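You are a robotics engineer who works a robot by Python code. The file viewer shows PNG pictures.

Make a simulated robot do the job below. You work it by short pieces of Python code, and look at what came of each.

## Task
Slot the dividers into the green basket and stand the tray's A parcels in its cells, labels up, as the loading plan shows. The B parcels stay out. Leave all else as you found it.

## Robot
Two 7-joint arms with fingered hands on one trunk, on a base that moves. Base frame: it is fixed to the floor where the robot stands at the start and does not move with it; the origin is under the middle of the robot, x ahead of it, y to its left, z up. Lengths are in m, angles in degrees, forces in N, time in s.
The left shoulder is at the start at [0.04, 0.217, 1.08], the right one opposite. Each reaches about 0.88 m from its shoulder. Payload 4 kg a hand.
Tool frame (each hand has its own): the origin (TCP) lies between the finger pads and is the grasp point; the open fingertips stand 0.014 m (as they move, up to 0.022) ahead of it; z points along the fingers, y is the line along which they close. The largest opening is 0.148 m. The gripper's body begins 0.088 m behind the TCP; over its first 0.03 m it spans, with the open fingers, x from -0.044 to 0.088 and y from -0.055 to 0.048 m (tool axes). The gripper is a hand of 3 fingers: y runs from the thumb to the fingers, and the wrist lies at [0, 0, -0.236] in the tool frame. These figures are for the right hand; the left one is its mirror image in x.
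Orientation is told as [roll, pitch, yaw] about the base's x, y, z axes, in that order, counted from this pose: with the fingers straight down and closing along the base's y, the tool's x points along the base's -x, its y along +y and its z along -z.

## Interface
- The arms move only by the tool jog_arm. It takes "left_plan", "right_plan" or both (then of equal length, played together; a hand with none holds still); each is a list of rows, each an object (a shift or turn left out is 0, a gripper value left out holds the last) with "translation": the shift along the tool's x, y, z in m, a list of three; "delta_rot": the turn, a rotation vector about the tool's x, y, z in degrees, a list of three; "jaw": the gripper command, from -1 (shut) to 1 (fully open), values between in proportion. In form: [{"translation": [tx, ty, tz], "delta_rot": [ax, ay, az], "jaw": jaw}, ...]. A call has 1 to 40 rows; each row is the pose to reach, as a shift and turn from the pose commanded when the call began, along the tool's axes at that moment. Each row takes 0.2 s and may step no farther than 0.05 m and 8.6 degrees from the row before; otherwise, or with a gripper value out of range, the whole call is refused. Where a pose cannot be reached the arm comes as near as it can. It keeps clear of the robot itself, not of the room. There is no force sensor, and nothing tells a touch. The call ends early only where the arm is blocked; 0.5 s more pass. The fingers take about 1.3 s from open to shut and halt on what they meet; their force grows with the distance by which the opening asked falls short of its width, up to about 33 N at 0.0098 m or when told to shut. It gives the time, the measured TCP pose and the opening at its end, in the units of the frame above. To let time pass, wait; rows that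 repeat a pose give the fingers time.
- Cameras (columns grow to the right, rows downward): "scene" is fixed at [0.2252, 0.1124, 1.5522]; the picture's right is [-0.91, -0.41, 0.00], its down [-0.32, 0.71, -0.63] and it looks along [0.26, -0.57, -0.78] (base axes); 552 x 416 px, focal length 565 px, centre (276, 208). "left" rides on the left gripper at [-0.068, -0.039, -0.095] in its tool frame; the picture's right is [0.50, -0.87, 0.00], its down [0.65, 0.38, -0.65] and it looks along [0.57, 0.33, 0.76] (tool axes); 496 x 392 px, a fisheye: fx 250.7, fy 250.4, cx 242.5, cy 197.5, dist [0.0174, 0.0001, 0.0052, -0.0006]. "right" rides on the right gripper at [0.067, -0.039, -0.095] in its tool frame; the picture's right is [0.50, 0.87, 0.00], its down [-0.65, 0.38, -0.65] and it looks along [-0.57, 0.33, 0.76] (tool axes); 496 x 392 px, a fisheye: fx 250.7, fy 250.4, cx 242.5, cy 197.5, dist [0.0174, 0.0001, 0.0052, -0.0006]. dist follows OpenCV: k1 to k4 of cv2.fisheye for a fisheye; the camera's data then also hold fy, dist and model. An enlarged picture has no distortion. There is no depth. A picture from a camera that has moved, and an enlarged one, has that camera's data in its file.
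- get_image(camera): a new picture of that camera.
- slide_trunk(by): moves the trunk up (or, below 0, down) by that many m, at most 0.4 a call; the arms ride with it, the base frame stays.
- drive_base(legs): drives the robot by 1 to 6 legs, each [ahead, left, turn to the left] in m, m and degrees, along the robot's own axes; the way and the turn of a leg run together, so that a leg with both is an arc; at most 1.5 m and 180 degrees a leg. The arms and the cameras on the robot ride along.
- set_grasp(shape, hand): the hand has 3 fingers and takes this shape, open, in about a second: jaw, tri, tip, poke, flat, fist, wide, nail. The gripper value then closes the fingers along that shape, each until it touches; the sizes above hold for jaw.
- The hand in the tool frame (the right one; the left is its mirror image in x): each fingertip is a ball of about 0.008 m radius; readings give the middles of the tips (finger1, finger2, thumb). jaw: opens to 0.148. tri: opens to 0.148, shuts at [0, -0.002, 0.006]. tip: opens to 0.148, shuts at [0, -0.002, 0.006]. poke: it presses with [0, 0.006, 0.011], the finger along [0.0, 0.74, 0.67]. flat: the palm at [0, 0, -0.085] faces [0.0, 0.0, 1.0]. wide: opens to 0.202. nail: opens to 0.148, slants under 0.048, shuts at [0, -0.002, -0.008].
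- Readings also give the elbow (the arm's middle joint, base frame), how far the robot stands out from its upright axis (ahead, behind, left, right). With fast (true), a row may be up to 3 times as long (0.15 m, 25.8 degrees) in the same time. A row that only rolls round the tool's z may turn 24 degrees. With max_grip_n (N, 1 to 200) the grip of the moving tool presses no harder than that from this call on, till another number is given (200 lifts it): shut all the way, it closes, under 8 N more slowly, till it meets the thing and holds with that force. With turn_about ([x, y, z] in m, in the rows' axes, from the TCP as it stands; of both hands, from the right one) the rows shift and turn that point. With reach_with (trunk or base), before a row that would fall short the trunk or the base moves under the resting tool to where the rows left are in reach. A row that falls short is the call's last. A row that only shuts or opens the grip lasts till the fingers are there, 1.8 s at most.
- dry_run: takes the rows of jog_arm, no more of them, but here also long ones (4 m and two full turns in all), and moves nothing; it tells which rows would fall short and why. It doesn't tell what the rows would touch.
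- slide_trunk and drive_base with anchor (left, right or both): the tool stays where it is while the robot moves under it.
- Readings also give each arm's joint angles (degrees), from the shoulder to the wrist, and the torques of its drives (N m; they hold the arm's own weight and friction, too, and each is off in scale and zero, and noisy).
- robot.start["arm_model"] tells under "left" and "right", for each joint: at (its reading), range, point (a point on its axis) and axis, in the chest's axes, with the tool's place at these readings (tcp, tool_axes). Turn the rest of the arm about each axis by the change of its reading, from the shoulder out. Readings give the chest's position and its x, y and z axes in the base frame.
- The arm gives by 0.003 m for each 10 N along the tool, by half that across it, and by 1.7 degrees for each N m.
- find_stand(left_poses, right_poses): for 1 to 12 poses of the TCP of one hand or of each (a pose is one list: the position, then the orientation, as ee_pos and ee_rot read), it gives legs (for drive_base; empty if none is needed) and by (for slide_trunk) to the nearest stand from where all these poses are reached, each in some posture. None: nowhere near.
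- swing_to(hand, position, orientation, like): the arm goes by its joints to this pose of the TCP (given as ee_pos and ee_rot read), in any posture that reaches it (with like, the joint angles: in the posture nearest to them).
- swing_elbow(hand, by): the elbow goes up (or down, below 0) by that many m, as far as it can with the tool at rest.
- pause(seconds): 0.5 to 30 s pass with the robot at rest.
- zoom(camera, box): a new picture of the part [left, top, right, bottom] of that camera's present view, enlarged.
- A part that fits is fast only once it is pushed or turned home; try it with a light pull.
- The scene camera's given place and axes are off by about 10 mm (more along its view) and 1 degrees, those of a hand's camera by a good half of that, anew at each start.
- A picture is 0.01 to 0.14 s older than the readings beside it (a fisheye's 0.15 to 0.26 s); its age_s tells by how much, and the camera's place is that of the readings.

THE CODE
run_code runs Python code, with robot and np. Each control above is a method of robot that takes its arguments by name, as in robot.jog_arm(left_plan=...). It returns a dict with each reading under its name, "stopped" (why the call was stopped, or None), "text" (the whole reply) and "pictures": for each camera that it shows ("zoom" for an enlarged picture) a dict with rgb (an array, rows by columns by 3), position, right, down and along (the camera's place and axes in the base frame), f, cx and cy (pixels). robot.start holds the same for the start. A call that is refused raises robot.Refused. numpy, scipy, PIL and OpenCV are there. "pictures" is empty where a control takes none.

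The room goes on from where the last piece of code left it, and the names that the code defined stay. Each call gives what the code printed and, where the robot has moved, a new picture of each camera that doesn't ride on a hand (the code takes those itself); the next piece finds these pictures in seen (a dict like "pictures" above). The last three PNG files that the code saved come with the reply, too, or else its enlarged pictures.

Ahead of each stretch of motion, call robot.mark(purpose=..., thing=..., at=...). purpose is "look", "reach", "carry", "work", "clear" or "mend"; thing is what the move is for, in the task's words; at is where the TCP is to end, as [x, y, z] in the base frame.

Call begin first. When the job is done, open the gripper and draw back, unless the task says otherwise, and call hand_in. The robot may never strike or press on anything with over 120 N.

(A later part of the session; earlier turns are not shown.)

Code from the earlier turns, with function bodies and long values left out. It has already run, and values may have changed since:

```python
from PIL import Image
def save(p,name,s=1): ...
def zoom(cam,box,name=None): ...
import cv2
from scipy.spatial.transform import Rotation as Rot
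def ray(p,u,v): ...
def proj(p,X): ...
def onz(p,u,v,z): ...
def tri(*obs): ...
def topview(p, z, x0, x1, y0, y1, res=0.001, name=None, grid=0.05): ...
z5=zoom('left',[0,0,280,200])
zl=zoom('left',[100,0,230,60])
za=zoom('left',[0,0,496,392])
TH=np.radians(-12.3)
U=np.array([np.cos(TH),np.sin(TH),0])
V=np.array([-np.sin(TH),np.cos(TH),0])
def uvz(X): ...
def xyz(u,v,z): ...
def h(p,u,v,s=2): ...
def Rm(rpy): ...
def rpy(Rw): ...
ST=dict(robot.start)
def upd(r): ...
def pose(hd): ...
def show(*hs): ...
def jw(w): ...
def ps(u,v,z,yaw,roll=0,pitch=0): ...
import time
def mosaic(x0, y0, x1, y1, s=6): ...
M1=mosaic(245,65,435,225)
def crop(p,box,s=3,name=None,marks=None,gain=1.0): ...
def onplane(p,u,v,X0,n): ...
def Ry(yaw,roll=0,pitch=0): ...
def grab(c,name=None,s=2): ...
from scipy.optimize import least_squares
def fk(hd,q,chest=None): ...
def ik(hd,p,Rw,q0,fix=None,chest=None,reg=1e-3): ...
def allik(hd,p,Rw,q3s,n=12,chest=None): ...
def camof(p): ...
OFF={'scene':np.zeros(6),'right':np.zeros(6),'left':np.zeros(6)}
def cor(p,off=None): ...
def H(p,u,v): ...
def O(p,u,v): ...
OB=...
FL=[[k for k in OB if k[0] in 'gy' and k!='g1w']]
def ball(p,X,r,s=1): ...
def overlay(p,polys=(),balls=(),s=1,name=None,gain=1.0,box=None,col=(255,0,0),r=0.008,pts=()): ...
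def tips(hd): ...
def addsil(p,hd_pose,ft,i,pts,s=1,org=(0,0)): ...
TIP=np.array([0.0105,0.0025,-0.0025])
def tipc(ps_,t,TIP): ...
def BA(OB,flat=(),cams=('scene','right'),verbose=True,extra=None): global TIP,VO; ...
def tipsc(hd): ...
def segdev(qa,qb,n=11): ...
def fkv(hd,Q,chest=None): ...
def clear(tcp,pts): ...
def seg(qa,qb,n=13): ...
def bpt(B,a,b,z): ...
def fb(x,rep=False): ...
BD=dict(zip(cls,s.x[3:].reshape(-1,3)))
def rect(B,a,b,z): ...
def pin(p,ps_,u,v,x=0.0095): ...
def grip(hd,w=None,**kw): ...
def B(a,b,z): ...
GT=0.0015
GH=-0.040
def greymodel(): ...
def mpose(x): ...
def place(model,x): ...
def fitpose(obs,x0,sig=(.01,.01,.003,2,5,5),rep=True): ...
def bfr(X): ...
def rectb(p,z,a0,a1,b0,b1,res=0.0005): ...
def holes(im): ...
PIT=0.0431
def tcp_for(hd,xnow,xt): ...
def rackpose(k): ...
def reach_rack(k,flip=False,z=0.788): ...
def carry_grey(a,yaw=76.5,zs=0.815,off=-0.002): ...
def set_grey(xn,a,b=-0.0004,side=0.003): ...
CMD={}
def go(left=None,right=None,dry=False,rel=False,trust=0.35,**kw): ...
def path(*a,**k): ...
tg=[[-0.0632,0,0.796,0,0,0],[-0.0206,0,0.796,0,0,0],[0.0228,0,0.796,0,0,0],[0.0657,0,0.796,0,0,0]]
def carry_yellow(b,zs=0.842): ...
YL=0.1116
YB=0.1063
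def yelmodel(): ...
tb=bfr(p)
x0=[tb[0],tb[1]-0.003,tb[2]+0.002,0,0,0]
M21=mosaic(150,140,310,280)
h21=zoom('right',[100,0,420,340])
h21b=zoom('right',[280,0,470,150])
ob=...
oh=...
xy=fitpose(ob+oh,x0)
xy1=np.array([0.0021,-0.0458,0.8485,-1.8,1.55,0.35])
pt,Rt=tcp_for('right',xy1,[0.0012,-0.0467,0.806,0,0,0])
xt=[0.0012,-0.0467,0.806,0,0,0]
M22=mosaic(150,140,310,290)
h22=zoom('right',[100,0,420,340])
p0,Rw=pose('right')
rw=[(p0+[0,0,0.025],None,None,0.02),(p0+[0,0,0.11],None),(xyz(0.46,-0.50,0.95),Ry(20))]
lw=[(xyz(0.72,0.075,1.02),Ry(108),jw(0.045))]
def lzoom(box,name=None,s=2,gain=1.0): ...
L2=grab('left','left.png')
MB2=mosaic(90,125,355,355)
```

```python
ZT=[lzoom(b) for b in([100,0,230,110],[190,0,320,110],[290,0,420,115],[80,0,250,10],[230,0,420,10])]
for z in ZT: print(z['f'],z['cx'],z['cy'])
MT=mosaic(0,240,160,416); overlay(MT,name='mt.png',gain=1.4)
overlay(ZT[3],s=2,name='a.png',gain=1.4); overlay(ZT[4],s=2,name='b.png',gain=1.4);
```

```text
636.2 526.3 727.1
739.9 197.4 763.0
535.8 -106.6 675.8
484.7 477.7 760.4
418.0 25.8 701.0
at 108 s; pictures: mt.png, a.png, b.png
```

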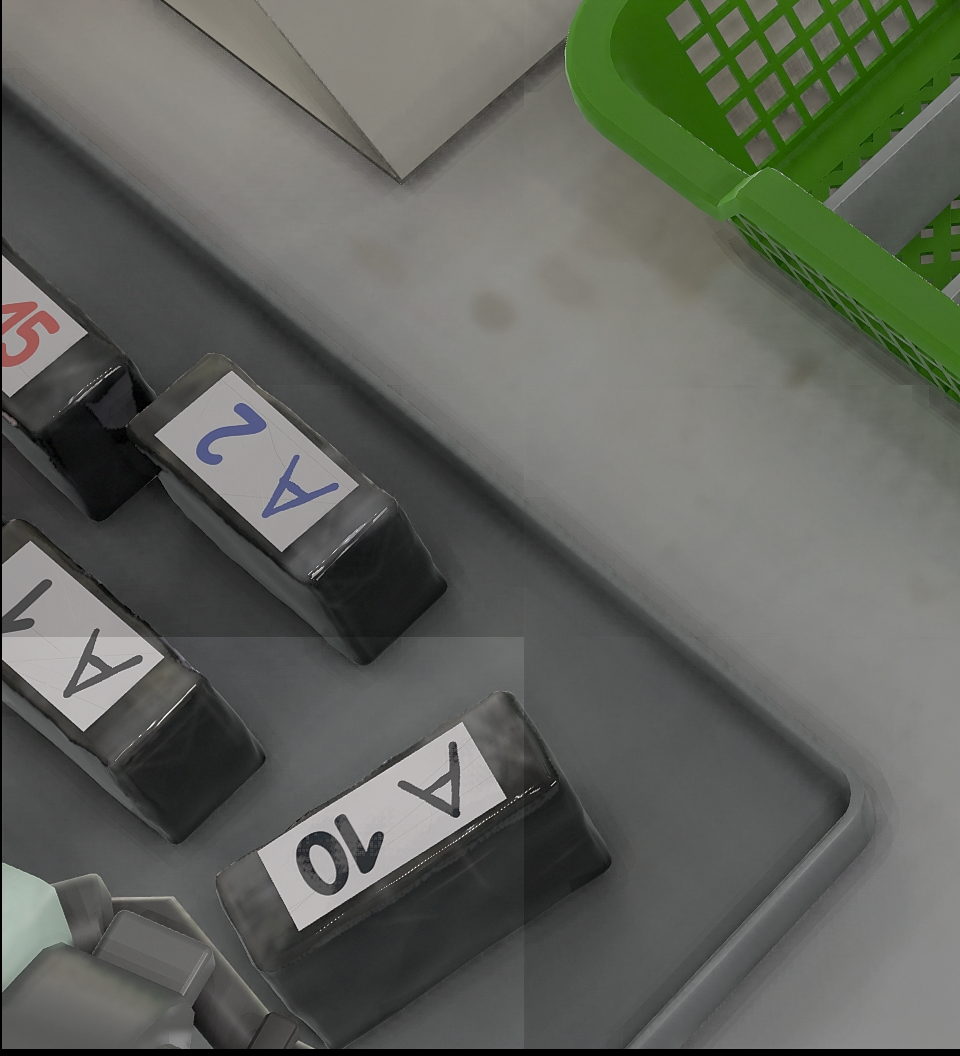

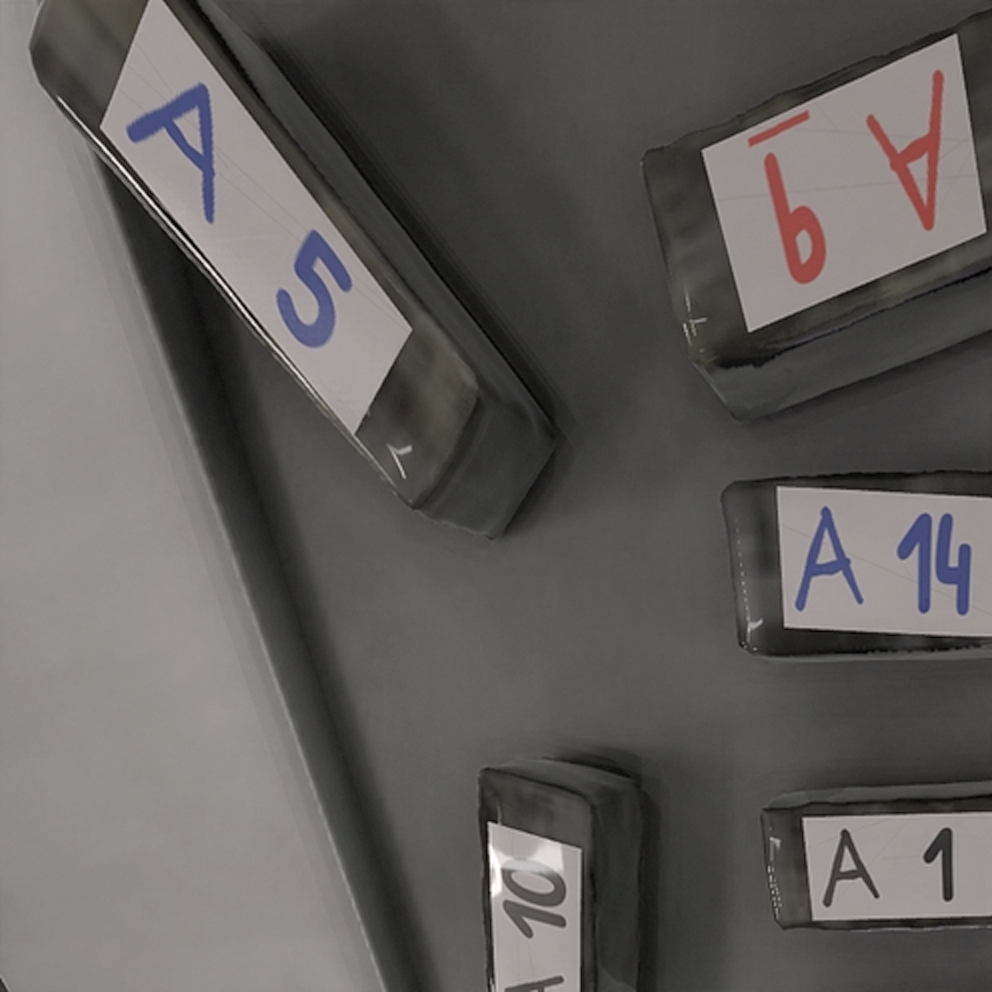

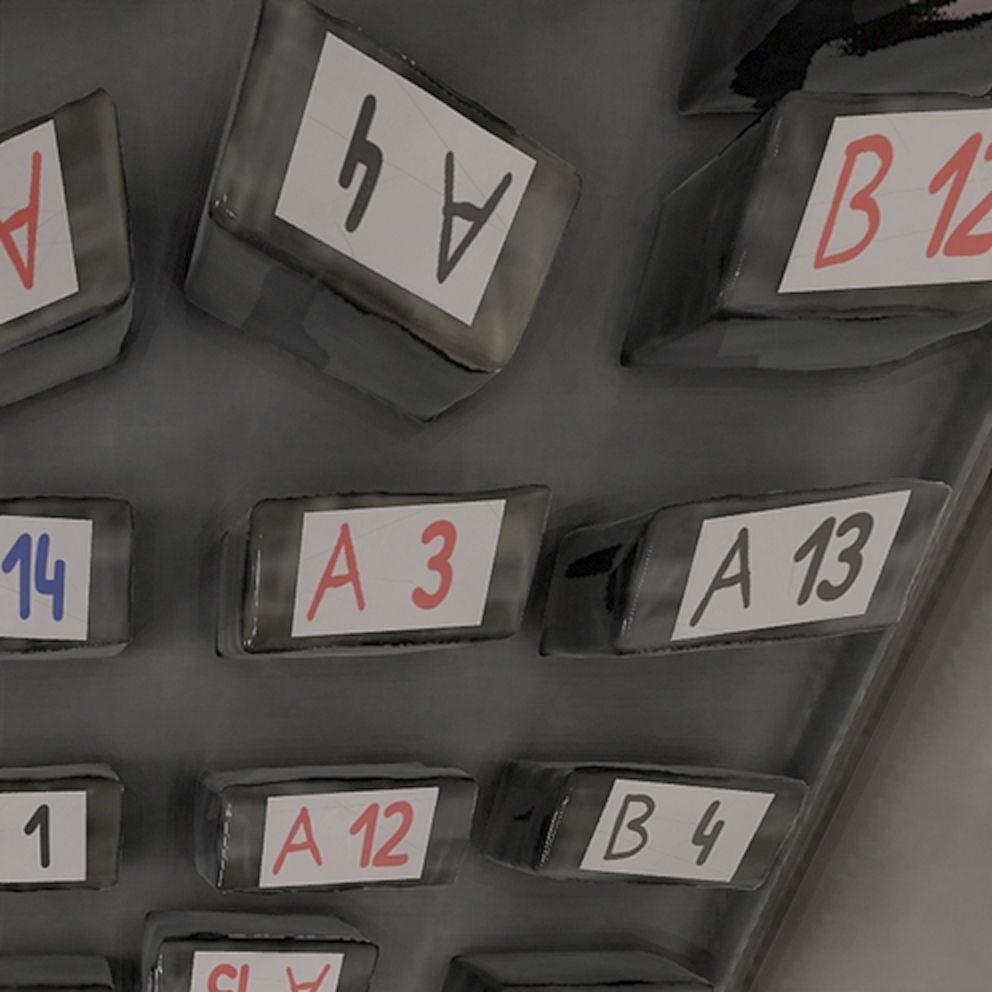

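```python
def quads(p,minarea=250,rel=0.62):
    im=p['rgb'].astype(np.float32); g=im.max(2); gm=im.mean(2); out=[]
    seen=[]
    top=np.percentile(cv2.GaussianBlur(gm,(0,0),1.5),99.5)
    for th in top*np.array([0.8,0.7,0.6,0.5,0.42]):
        m=(cv2.GaussianBlur(gm,(0,0),0.7)>th).astype(np.uint8); m=cv2.morphologyEx(m,cv2.MORPH_OPEN,np.ones((2,2),np.uint8))
        cs,_=cv2.findContours(m,cv2.RETR_LIST,cv2.CHAIN_APPROX_NONE)
        for c in cs:
            a=cv2.contourArea(c)
            if a<minarea: continue
            hull=cv2.convexHull(c); ha=cv2.contourArea(hull)
            if a<0.7*ha: continue
            x,y,w,h_=cv2.boundingRect(c)
            if x<3 or y<3 or x+w>g.shape[1]-3 or y+h_>g.shape[0]-3: continue
            ap=None
            for eps in(0.02,0.03,0.045):
                t=cv2.approxPolyDP(hull,eps*cv2.arcLength(hull,True),True)
                if len(t)==4: ap=t[:,0].astype(float);break
            if ap is None or cv2.contourArea(ap.astype(np.float32))<0.85*ha: continue
            cen=ap.mean(0)
            if any(np.linalg.norm(cen-s)<np.sqrt(ha)*0.4 for s in seen): continue
            lines=[];ok=True;con=[]
            for i in range(4):
                A,Bq=ap[i],ap[(i+1)%4]; d=(Bq-A)/np.linalg.norm(Bq-A); n=np.array([-d[1],d[0]]); n*=np.sign(n@((A+Bq)/2-cen))
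                ts=np.linspace(0.12,0.88,24); ss=np.arange(-4,4.01,0.25)
                Q=(A+np.outer(ts,Bq-A))[:,None]+ss[None,:,None]*n
                pr=cv2.remap(gm,Q[...,0].astype(np.float32),Q[...,1].astype(np.float32),cv2.INTER_LINEAR)
                gr=pr[:,:-4]-pr[:,4:]; gr=cv2.GaussianBlur(gr,(5,1),1.0); k=gr.argmax(1); con.append(np.median(gr.max(1)))
                E=Q[np.arange(len(ts)),k+2]
                vx,vy,x0_,y0_=cv2.fitLine(E.astype(np.float32),cv2.DIST_HUBER,0,0.01,0.01).ravel(); lines.append((np.array([x0_,y0_]),np.array([vx,vy])))
            if min(con)<0.06*top: continue
            cor_=[]
            for i in range(4):
                (a0,d0),(a1,d1)=lines[i-1],lines[i]
                try: t=np.linalg.solve(np.stack([d0,-d1],1),a1-a0)
                except Exception: ok=False;break
                cor_.append(a0+t[0]*d0+0.5)
            if ok: out.append(np.array(cor_)); seen.append(cen)
    return out
def onlabel(p,q,z): return np.array([onz(cor(p),u,v,z) for u,v in q])
def islabel(X):
    s=np.linalg.norm(X-np.roll(X,1,0),axis=1); a,b=sorted([(s[0]+s[2])/2,(s[1]+s[3])/2]); return 0.015<a<0.032 and 0.035<b<0.06,a,b
ZT+=[lzoom(b) for b in([40,0,450,200],[130,30,230,110],[250,45,420,120],[60,0,250,120],[240,0,440,120])]
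DET=[]
for nm,p in [('MT',MT),('zl',zl),('z5',z5)]+[('ZT%d'%i,z) for i,z in enumerate(ZT)]:
    for q in quads(p):
        X=onlabel(p,q,0.82); ok,a,b=islabel(X)
        if ok: DET.append((nm,p,q,X)); print(nm,uvz(X.mean(0))[:2],round(a,4),round(b,4))
```

```text
MT [0.6018 0.1023] 0.0228 0.0495
MT [0.6979 0.0616] 0.0226 0.0495
zl [0.6059 0.1003] 0.022 0.0479
z5 [0.6058 0.1002] 0.0222 0.048
z5 [0.694  0.2186] 0.022 0.0471
z5 [0.6982 0.1684] 0.0214 0.0464
ZT0 [0.6095 0.1004] 0.0225 0.0489
ZT1 [0.7082 0.062 ] 0.0221 0.0479
ZT1 [0.7915 0.0764] 0.0221 0.0479
ZT1 [0.7076 0.1176] 0.0221 0.0479
ZT2 [0.9081 0.064 ] 0.0222 0.0481
ZT2 [0.8093 0.118 ] 0.0226 0.049
ZT2 [0.9067 0.1199] 0.022 0.0477
ZT2 [0.8084 0.1748] 0.0225 0.0489
ZT2 [0.9077 0.1756] 0.0222 0.0482
ZT3 [0.7009 0.2226] 0.0221 0.0483
ZT4 [0.8093 0.118 ] 0.0226 0.049
ZT4 [0.9067 0.1199] 0.022 0.0477
ZT4 [0.8085 0.1747] 0.0225 0.049
ZT4 [0.9078 0.1756] 0.0222 0.0482
ZT4 [0.7948 0.2316] 0.0222 0.0485
ZT5 [0.7086 0.0617] 0.0223 0.048
ZT5 [0.7918 0.0763] 0.0222 0.048
ZT5 [0.6095 0.1002] 0.0224 0.049
ZT5 [0.7131 0.1174] 0.0251 0.0384
ZT5 [0.7071 0.1729] 0.0221 0.048
ZT5 [0.8086 0.1746] 0.0227 0.049
ZT5 [0.9126 0.176 ] 0.0234 0.039
ZT5 [0.701  0.2225] 0.0222 0.0483
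ZT5 [0.9045 0.2304] 0.0219 0.0474
ZT5 [0.5902 0.2172] 0.0228 0.0485
ZT5 [0.795  0.2315] 0.0223 0.0487
ZT5 [0.8095 0.1179] 0.0228 0.049
ZT5 [0.9069 0.1197] 0.0223 0.0478
ZT5 [0.9085 0.0637] 0.0219 0.0481
ZT6 [0.6095 0.1004] 0.0225 0.0489
ZT7 [0.9082 0.0641] 0.0222 0.048
ZT7 [0.7916 0.0763] 0.0222 0.048
ZT7 [0.8093 0.118 ] 0.0226 0.0489
ZT7 [0.9067 0.1199] 0.022 0.0477
ZT8 [0.6095 0.1003] 0.0225 0.0489
ZT9 [0.9083 0.064 ] 0.0222 0.0481
ZT9 [0.7916 0.0762] 0.0222 0.048
ZT9 [0.8094 0.1179] 0.0226 0.049
ZT9 [0.9067 0.1199] 0.022 0.0477
ZT9 [0.8085 0.1748] 0.0225 0.0489
ZT9 [0.9078 0.1756] 0.0222 0.0482
at 108 s; pictures: 346_zoom.png, 347_zoom.png, 348_zoom.png
```

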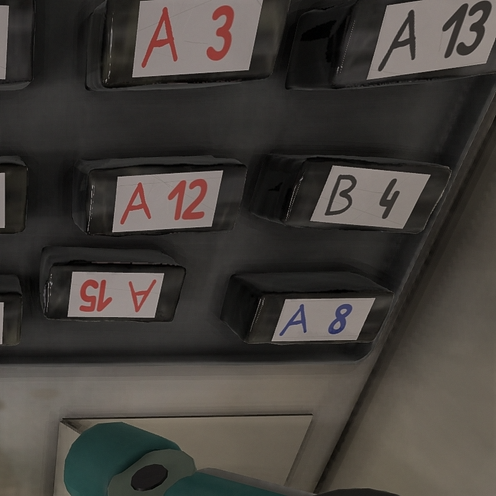

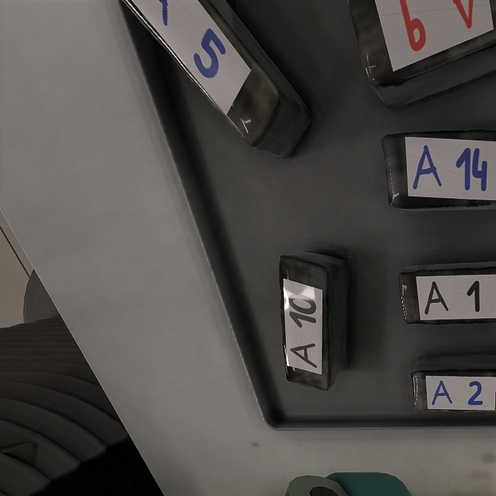

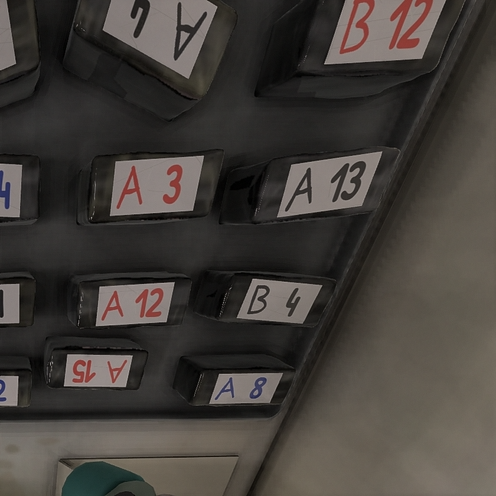

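```python
lb=lzoom([115,150,255,310],'a.png',gain=1.3); lc=lzoom([150,100,350,280],'b.png',gain=1.3)
overlay(lb,s=2,name='a.png',gain=1.3,pts=[B(su*BD[k][0],sv*BD[k][1],BD[k][2]) for k in('hit','hot','hib','hob','st') for su in(1,-1) for sv in(1,-1)])
overlay(lc,s=2,name='b.png',gain=1.3,balls=tipsc('left'),r=TIP[0])
psL2=pose('left'); ftL2=ST['left_fingertips']
```

```text
at 108 s; pictures: a.png, b.png
```

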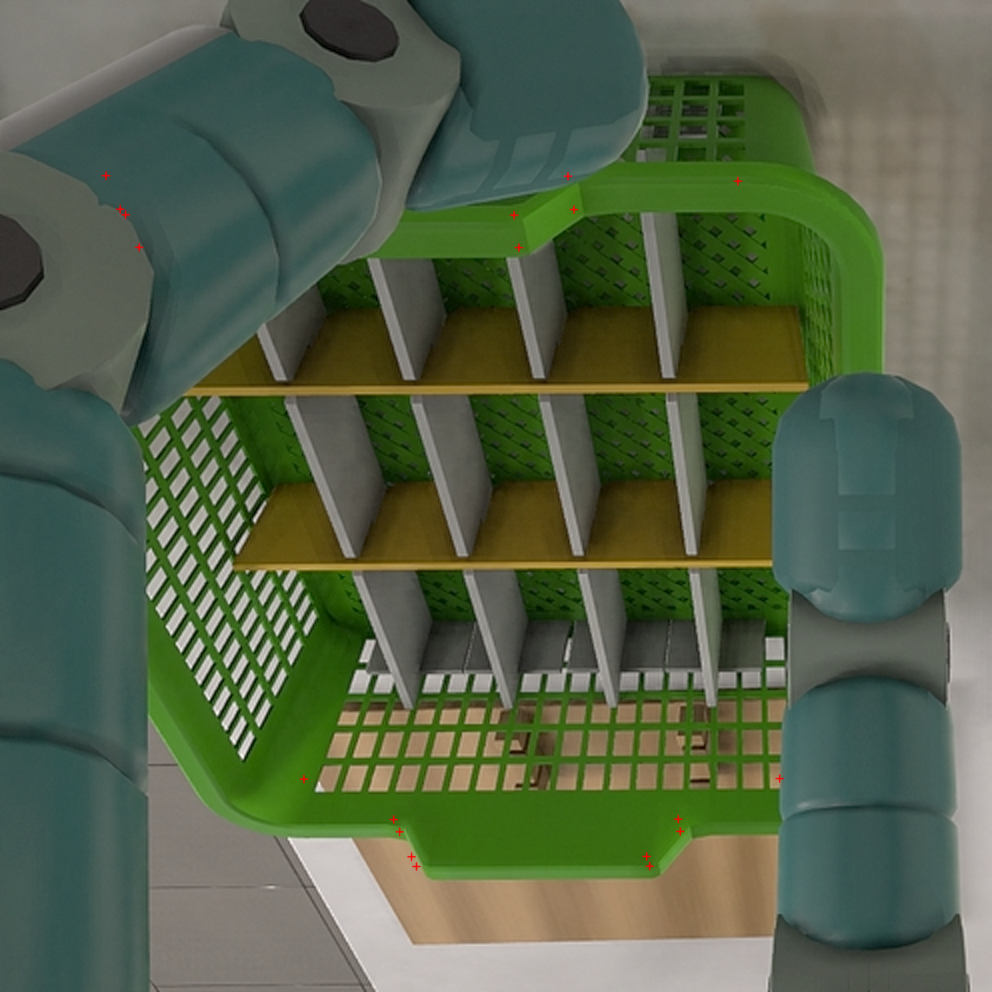

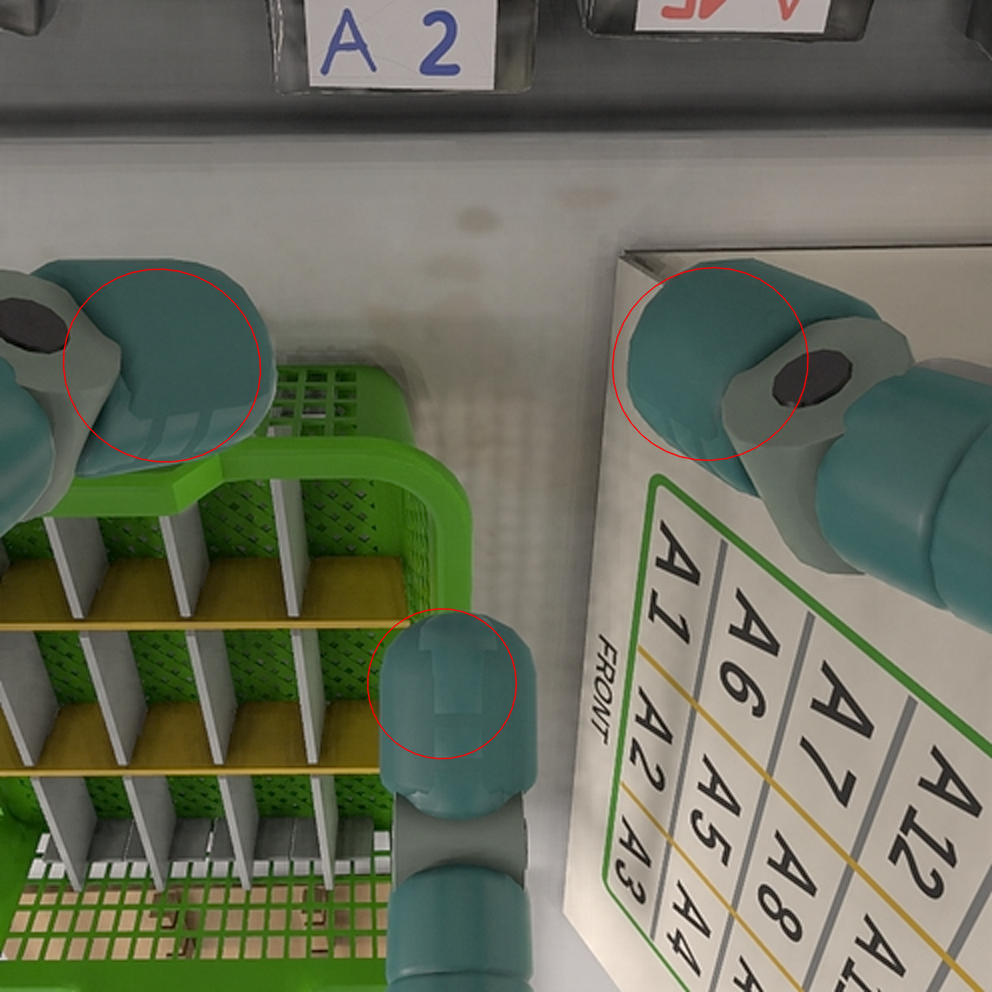

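```python
OB['plan'].append(H(lc,564,911))
OB['planL']=[O(MT,402,180),H(lc,619,256)]
OB['stain']=[O(MT,493,310),H(lc,478,219),H(za,602,123)]
OB['hLri']=[O(MB2,230,857),H(lb,527,256)]
OB['hLro']=[O(MB2,202,885),H(lb,523,223)]
OB['stF']=[O(MB2,1438,437),H(lb,316,793)]
OB['hRfi']=[O(MB2,1298,268),H(lb,422,868)]
OB['brd2']=[O(M1,1098,435),H(lb,414,944)]
OB['YLr']=[O(MB2,399,599),H(lb,808,383)]
def match(Xa,Xb):
    return [int(np.argmin(np.linalg.norm((Xb-Xb.mean(0))-(x-Xa.mean(0)),axis=1))) for x in Xa]
def addlabel(name,uv,srcs):
    ds=[d for d in DET if d[0] in srcs and np.linalg.norm(uvz(d[3].mean(0))[:2]-uv)<0.015]
    for j in range(4): OB['%s_%d'%(name,j)]=[]
    for d in ds:
        for j,k in enumerate(match(ds[0][3],d[3])): OB['%s_%d'%(name,j)].append((d[1],*d[2][k]))
    print(name,len(ds)); return ['%s_%d'%(name,j) for j in range(4)]
FL2=FL+[addlabel('A10',(.605,.1),('MT','zl','ZT0')),addlabel('A2',(.703,.062),('MT','ZT1')),addlabel('A9',(.697,.22),('z5','ZT3')),addlabel('A14',(.702,.17),('z5','ZT5'))]
addsil(lc,psL2,ftL2,0,[(235,280),(260,315),(276,360),(272,402),(250,434)],2)
addsil(lc,psL2,ftL2,2,[(690,270),(655,290),(633,330),(627,370),(635,405)],2)
addsil(lc,psL2,ftL2,1,[(460,614),(420,622),(392,645),(380,680),(500,621),(527,645),(538,680)],2)
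print(np.round(proj(cor(lc),np.array(tipsc('left')))*2))
```

```text
A10 3
A2 2
A9 2
A14 2
[[164. 367.]
 [442. 683.]
 [708. 365.]]
at 108 s; pictures: none, as the robot has not moved
```

```python
OFF0={k:v.copy() for k,v in OFF.items()}
t=time.time(); XB=BA(OB,FL2,cams=('scene','right','left')); print(time.time()-t)
for nm in('A10','A2','A9','A14'):
    X=np.array([XB['%s_%d'%(nm,j)] for j in range(4)]); print(nm,uvz(X.mean(0)),islabel(X))
```

```text
scene [-6.8902  1.8323 -6.309 ] [-0.5532 -0.1703 -0.5007]
right [2.1199 1.3373 3.5283] [ 0.2413 -0.1075 -0.3417]
left [-2.0156  1.7454 -0.4573] [0.5892 0.1034 0.6348]
tip [ 0.0099  0.0024 -0.0021]
board [ 0.4415 -0.4213  0.7601] [0.7, 0.7, 0.8]
y2n [ 0.4885 -0.4629  0.8009] [0.2, 1.4, 1.6, 0.9]
y1n [ 0.4821 -0.433   0.8007] [0.3, 0.9, 1.0, 0.4]
y1f [ 0.7044 -0.4252  0.8007] [0.9, 0.3, 0.6, 0.3]
y2f [ 0.7114 -0.4555  0.8007] [0.3, 0.9]
g1s1 [ 0.5452 -0.5044  0.8004] [2.4, 1.7, 1.3]
g1s2 [ 0.5565 -0.5038  0.8005] [0.9, 1.6, 1.3]
g1s3 [ 0.6391 -0.5011  0.8007] [0.7, 1.7, 1.0]
g1s4 [ 0.651  -0.5008  0.8006] [0.1, 0.6, 0.8]
g1f [ 0.7424 -0.4976  0.8005] [0.8, 0.9, 0.3]
g1n [ 0.4536 -0.5071  0.8005] [0.1, 0.8, 1.1, 1.1]
g1w [ 0.4576 -0.4879  0.7865] [0.3, 0.5, 0.4, 0.4]
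g4s1 [ 0.55   -0.6425  0.8006] [0.9, 1.6, 0.9]
g4s2 [ 0.5616 -0.6423  0.8007] [1.4, 1.7, 0.4]
g3s1 [ 0.5483 -0.5963  0.8006] [0.9, 0.9, 0.3]
g3s2 [ 0.56   -0.5962  0.8007] [2.0, 2.5, 1.1]
g4f [ 0.7478 -0.6362  0.8006] [0.4, 0.2]
g4n [ 0.4583 -0.645   0.8007] [0.4, 0.4]
g2n [ 0.4551 -0.5533  0.8006] [0.3, 2.3, 0.8, 1.0]
plan [ 0.7843 -0.4474  0.7568] [0.5, 0.5, 0.2, 1.1]
planL [ 0.7802 -0.0273  0.7552] [0.2, 0.3]
stain [ 0.7303 -0.0158  0.7507] [2.3, 1.0, 127.9]
hLri [ 0.6374 -0.059   0.8582] [0.2, 0.3]
hLro [ 0.6377 -0.0498  0.8569] [0.1, 0.2]
stF [ 0.4918 -0.3718  0.8251] [0.3, 0.8]
hRfi [ 0.5437 -0.3748  0.8577] [0.4, 1.0]
brd2 [ 0.4503 -0.6749  0.7555] [0.3, 1.0]
YLr [ 0.703 -0.168  0.794] [0.2, 0.3]
A10_0 [0.612  0.0746 0.8117] [1.1, 0.6, 0.2]
A10_1 [0.5896 0.0805 0.8117] [0.7, 0.6, 0.3]
A10_2 [0.6024 0.1289 0.8117] [0.3, 0.2, 0.5]
A10_3 [0.6248 0.123  0.8118] [0.4, 0.4, 0.8]
A2_0 [0.7328 0.0474 0.8062] [0.2, 0.2]
A2_1 [0.6824 0.0487 0.8062] [0.2, 0.2]
A2_2 [0.683  0.0717 0.8062] [0.1, 0.1]
A2_3 [0.7333 0.0706 0.8062] [0.1, 0.1]
A9_0 [0.7288 0.2228 0.8081] [0.3, 0.5]
A9_1 [0.6803 0.2103 0.8082] [0.5, 0.5]
A9_2 [0.6743 0.2325 0.8081] [0.2, 0.2]
A9_3 [0.7232 0.2453 0.8081] [0.1, 0.0]
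A14_0 [0.7318 0.1635 0.8063] [0.2, 0.4]
A14_1 [0.6819 0.1656 0.8063] [0.2, 0.3]
A14_2 [0.6826 0.1884 0.8063] [0.1, 0.4]
A14_3 [0.7328 0.1866 0.8063] [0.2, 0.7]
sil [ 0.8  0.5  0.3  0.2 -0.   1.1 -0.  -0.6 -0.5 -0.8  0.1  0.6  0.8  0.6  0.3  0.4  0.2 -1.  -0.4  0.3  1.  -0.6  0.9  0.5  0.7  0.5  0.6 -0.3 -0.1
 -0.3 -0.3 -0.6 -1.  -0.8 -0.1  1.5  2.5  0.8 -0.3 -0.7 -1.1 -1.3 -1.6 -0.6 -0.9 -1.  -0.1  0.7 -1.4 -1.2 -0.2 -0.1  0.6 -0.1 -0.1  0.1 -0.  -0.2
  0.1 -0.1  0.   0.2 -0.8 -0.5  0.   0.2  0.1  0.6  0.8]
views [[-0.1968  0.2871 -0.2275 -0.1824 -0.0104  0.039 ]
 [-0.1441 -0.0895  0.2139  0.1353 -0.0213 -0.1111]
 [ 0.3787 -0.0638  0.8355  0.0211 -0.0033  0.0006]
 [ 0.8611  1.126  -0.092   0.1175  0.2139 -0.0168]
 [ 0.175  -0.371   0.0076 -0.1282 -0.019   0.0703]]
59.36798143386841
A10 [0.6072 0.1017 0.8117] (np.True_, np.float64(0.02312930456393305), np.float64(0.05004755340695935))
A2 [0.7079 0.0596 0.8062] (np.True_, np.float64(0.023086014501090456), np.float64(0.05029733512403069))
A9 [0.7016 0.2277 0.8081] (np.True_, np.float64(0.02311286685626925), np.float64(0.050305527160874094))
A14 [0.7073 0.176  0.8063] (np.True_, np.float64(0.022919952526253923), np.float64(0.05007881260701259))
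at 108 s; pictures: none, as the robot has not moved
```

```python
OB['stain']=OB['stain'][:2]
def lsz(X):
    r=[]
    for nm in('A10','A2','A9','A14'):
        ok,a,b=islabel(np.array([X['%s_%d'%(nm,j)] for j in range(4)])); r+=[(a-.023)/.0003,(b-.050)/.0003]
    return r
XB=BA(OB,FL2,cams=('scene','right','left'),verbose=False,extra=lsz)
for nm in('A10','A2','A9','A14'):
    X=np.array([XB['%s_%d'%(nm,j)] for j in range(4)]); print(nm,uvz(X.mean(0)),islabel(X))
def topuv(ps_,z,u0,u1,v0,v1,res=0.0004,name=None,polys=(),gain=1.5,grid=0.05):
    A,Bb=np.meshgrid(np.arange(u1,u0,-res),np.arange(v1,v0,-res),indexing='ij')
    X=A[...,None]*U+Bb[...,None]*V+np.array([0,0,z]); out=np.zeros(A.shape+(3,),np.uint8)
    for p in sorted(ps_,key=lambda p:p['f']):
        q=cor(p); uv=(proj(q,X.reshape(-1,3)).reshape(A.shape+(2,))-0.5).astype(np.float32); Hh,Ww=q['rgb'].shape[:2]
        m=(uv[...,0]>1)&(uv[...,0]<Ww-2)&(uv[...,1]>1)&(uv[...,1]<Hh-2)&((X-q['position'])@q['along']>0)
        im=cv2.remap(np.ascontiguousarray(q['rgb']).astype(np.uint8),uv[...,0],uv[...,1],cv2.INTER_CUBIC); out[m]=im[m]
    out=np.ascontiguousarray((255*(out/255.)**(1/gain)).astype(np.uint8))
    px=lambda X:np.stack([(v1-X@V)/res,(u1-X@U)/res],-1)
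    for Pl in polys: cv2.polylines(out,[np.round(px(np.array(Pl))*16).astype(np.int32)],False,(255,0,0),1,cv2.LINE_AA,4)
    if grid:
        for g in np.arange(np.ceil(u0/grid)*grid,u1,grid): r=int((u1-g)/res); cv2.line(out,(0,r),(10,r),(255,255,0),1); cv2.putText(out,'%.2f'%g,(12,r+4),0,0.4,(255,255,0),1)
        for g in np.arange(np.ceil(v0/grid)*grid,v1,grid): c=int((v1-g)/res); cv2.line(out,(c,0),(c,10),(255,255,0),1); cv2.putText(out,'%.2f'%g,(c-14,22),0,0.4,(255,255,0),1)
    if name: Image.fromarray(out).save(name)
    return out
topuv(ZT,0.808,0.53,1.02,0.0,0.36,name='tray.png');
overlay(ZT[5],s=2,name='a.png',gain=1.4);
for uv in [(738,630),(790,540),(880,360),(990,170)]: print('back edge',uvz(onz(cor(ZT[5]),uv[0]/2,uv[1]/2,0.751)))
```

```text
scene [-5.8884  3.0595 -6.2287] [-0.4815 -0.2264 -0.4869]
right [2.1497 1.2252 3.5112] [ 0.2227 -0.117  -0.3422]
left [-1.6245  0.6793 -0.0668] [ 0.2464 -0.0667  0.6796]
tip [ 0.0099  0.0024 -0.0019]
A10 [0.607  0.1017 0.8114] (np.True_, np.float64(0.023023262124443077), np.float64(0.04998169752596641))
A2 [0.7076 0.0596 0.8063] (np.True_, np.float64(0.023048557440390034), np.float64(0.05016302830336768))
A9 [0.7017 0.2274 0.8072] (np.True_, np.float64(0.023050772594106553), np.float64(0.05011281065271392))
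A14 [0.7073 0.1758 0.8047] (np.True_, np.float64(0.02299168200579506), np.float64(0.04994345782460925))
back edge [ 1.0036 -0.0117  0.751 ]
back edge [1.0113 0.0774 0.751 ]
back edge [1.0112 0.1942 0.751 ]
back edge [1.02   0.2706 0.751 ]
at 108 s; pictures: tray.png, a.png
```

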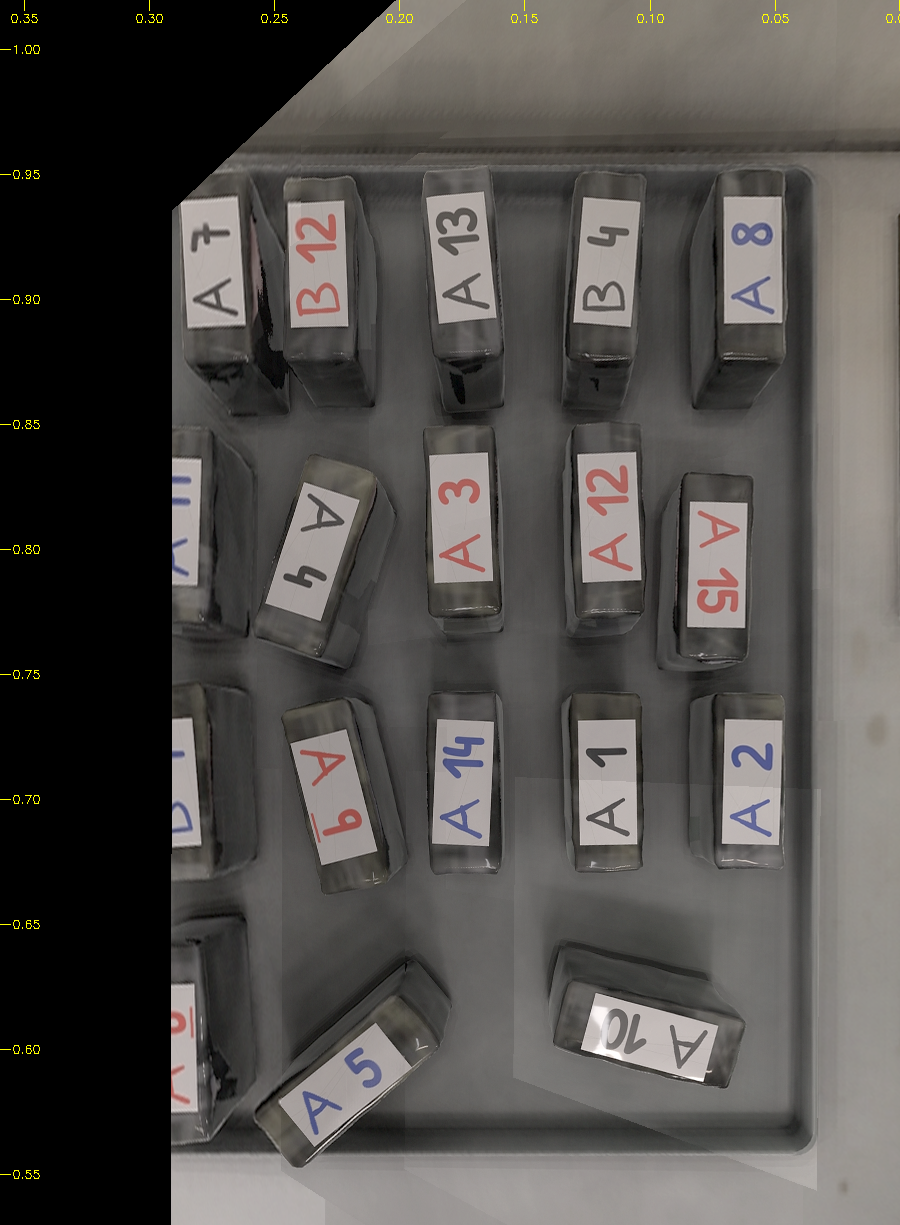

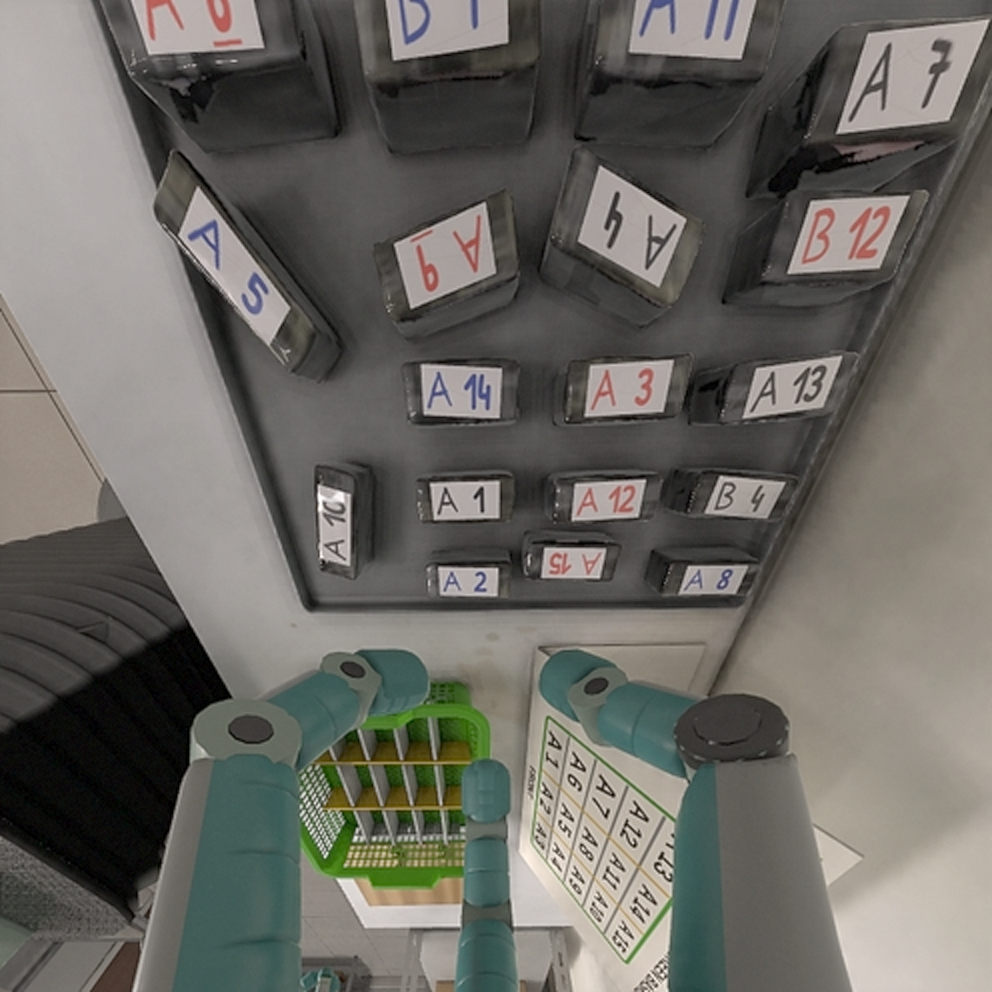

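```python
LC=np.array([[.025,.0115,0],[.025,-.0115,0],[-.025,-.0115,0],[-.025,.0115,0]])
def fitlabel(p,q,z0=0.808,free=False):
    X=onlabel(p,q,z0); c=X.mean(0); e=[X[1]-X[0]+X[2]-X[3],X[3]-X[0]+X[2]-X[1]]; d=max(e,key=np.linalg.norm); th=np.arctan2(d[1],d[0])
    th=(th-TH+np.pi/2)%np.pi-np.pi/2+TH
    M=LC@Rot.from_euler('z',th).as_matrix().T+c; idx=match(M,X); cp=cor(p)
    def f(x):
        Rr=Rot.from_euler('xyz',[x[4],x[5],x[3]]).as_matrix()
        return np.r_[(proj(cp,LC@Rr.T+x[:3])-q[idx]).ravel(),x[4:]*(3 if free else 1e4)]
    s=least_squares(f,np.r_[c,th,0,0],x_scale=[.001]*3+[.01]*3)
    return s.x,np.sqrt(np.mean(s.fun[:8]**2))
GUESS={'A6':(.60,.287),'A5':(.588,.22),'A10':(.607,.10),'B7':(.707,.29),'A9':(.70,.227),'A14':(.707,.175),'A1':(.707,.117),'A2':(.707,.06),'A11':(.81,.29),'A4':(.797,.233),'A3':(.812,.175),'A12':(.812,.117),'A15':(.793,.073),'A7':(.915,.275),'B12':(.913,.232),'A13':(.915,.175),'B4':(.913,.117),'A8':(.915,.06)}
def survey(pics,show_=True):
    res={}
    for p in pics:
        for q in quads(p):
            X=onlabel(p,q,0.808)
            if not islabel(X)[0]: continue
            x,e=fitlabel(p,q); k=min(GUESS,key=lambda k:np.linalg.norm(uvz(x[:3])[:2]-GUESS[k]))
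            if e<0.6 and np.linalg.norm(uvz(x[:3])[:2]-GUESS[k])<0.025: res.setdefault(k,[]).append((x,e,p,cv2.contourArea(q.astype(np.float32))))
    out={}
    for k,v in res.items():
        b=max(v,key=lambda t:t[3]); out[k]=b
        if show_: print(k,uvz(b[0][:3]),round(np.degrees(b[0][3]),1),round(b[1],2),len(v),np.round([t[0][2] for t in v],4))
    return out
ZT+=[lzoom(b) for b in([170,0,280,70],[150,0,340,5],[330,0,440,30],[20,0,200,100],[0,0,496,392],[0,0,230,190],[260,0,496,190])]
LB=survey(ZT)
def sheet(items,name,res=0.00025,cols=3,gain=1.8):
    ims=[]
    for k,p,c,th,Ln,Wd in items:
        d=np.array([np.cos(th),np.sin(th),0]); n=np.array([-d[1],d[0],0]); A,Bb=np.meshgrid(np.arange(-.05,.05,res),np.arange(.03,-.03,-res))
        X=c+A[...,None]*d+Bb[...,None]*n; q=cor(p); uv=(proj(q,X.reshape(-1,3)).reshape(A.shape+(2,))-0.5).astype(np.float32)
        im=cv2.remap(np.ascontiguousarray(q['rgb']).astype(np.uint8),uv[...,0],uv[...,1],cv2.INTER_CUBIC); im=np.ascontiguousarray((255*(im/255.)**(1/gain)).astype(np.uint8))
        x0,x1,y0,y1=[int(round(t/res)) for t in(.05-Ln/2,.05+Ln/2,.03-Wd/2,.03+Wd/2)]
        for x in(x0,x1):
            for y in(y0,y1): cv2.drawMarker(im,(x,y),(255,0,0),cv2.MARKER_CROSS,24,1)
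        cv2.putText(im,k,(4,16),0,0.55,(255,255,0),1); ims.append(im)
    while len(ims)%cols: ims.append(ims[0]*0)
    Image.fromarray(np.vstack([np.hstack(ims[i:i+cols]) for i in range(0,len(ims),cols)])).save(name)
sheet([(k,v[2],v[0][:3],v[0][3],.072,.028) for k,v in LB.items()],'sheet.png')
```

```text
A10 [0.6067 0.1011 0.8123] 62.8 0.11 6 [0.8123 0.8125 0.8123 0.8127 0.813  0.8121]
A2 [0.7073 0.0592 0.8073] -13.7 0.18 2 [0.8073 0.808 ]
A15 [0.7942 0.0733 0.8083] -13.6 0.25 5 [0.8083 0.8089 0.8087 0.8091 0.8084]
A1 [0.7072 0.1171 0.8078] -11.4 0.11 4 [0.8075 0.8078 0.808  0.8107]
A8 [0.9143 0.0599 0.811 ] -11.9 0.15 5 [0.811  0.8091 0.8108 0.8112 0.8117]
A12 [0.811  0.1173 0.8156] -9.8 0.14 8 [0.8156 0.8155 0.8159 0.8152 0.8155 0.8154 0.8173 0.8156]
B4 [0.9151 0.1174 0.8085] -16.7 0.15 6 [0.8085 0.8085 0.8111 0.8088 0.8087 0.8072]
A3 [0.811  0.1752 0.8148] -10.0 0.15 6 [0.8148 0.815  0.8162 0.8149 0.8164 0.8153]
A13 [0.9148 0.1753 0.8119] -6.5 0.23 6 [0.8119 0.8121 0.8118 0.8119 0.815  0.813 ]
A9 [0.7014 0.2263 0.8096] 2.1 0.2 3 [0.8096 0.8103 0.8103]
A4 [0.7984 0.2342 0.8121] -30.2 0.18 4 [0.8121 0.8135 0.8147 0.8128]
A14 [0.707  0.1751 0.8063] -14.7 0.12 4 [0.8078 0.8063 0.8069 0.8072]
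B12 [0.9153 0.2334 0.8067] -10.6 0.25 3 [0.8069 0.807  0.8067]
A5 [0.5879 0.2211 0.8118] -64.1 0.49 2 [0.8118 0.8119]
A7 [0.9133 0.2739 0.8109] -8.9 0.47 1 [0.8109]
at 108 s; pictures: sheet.png
```

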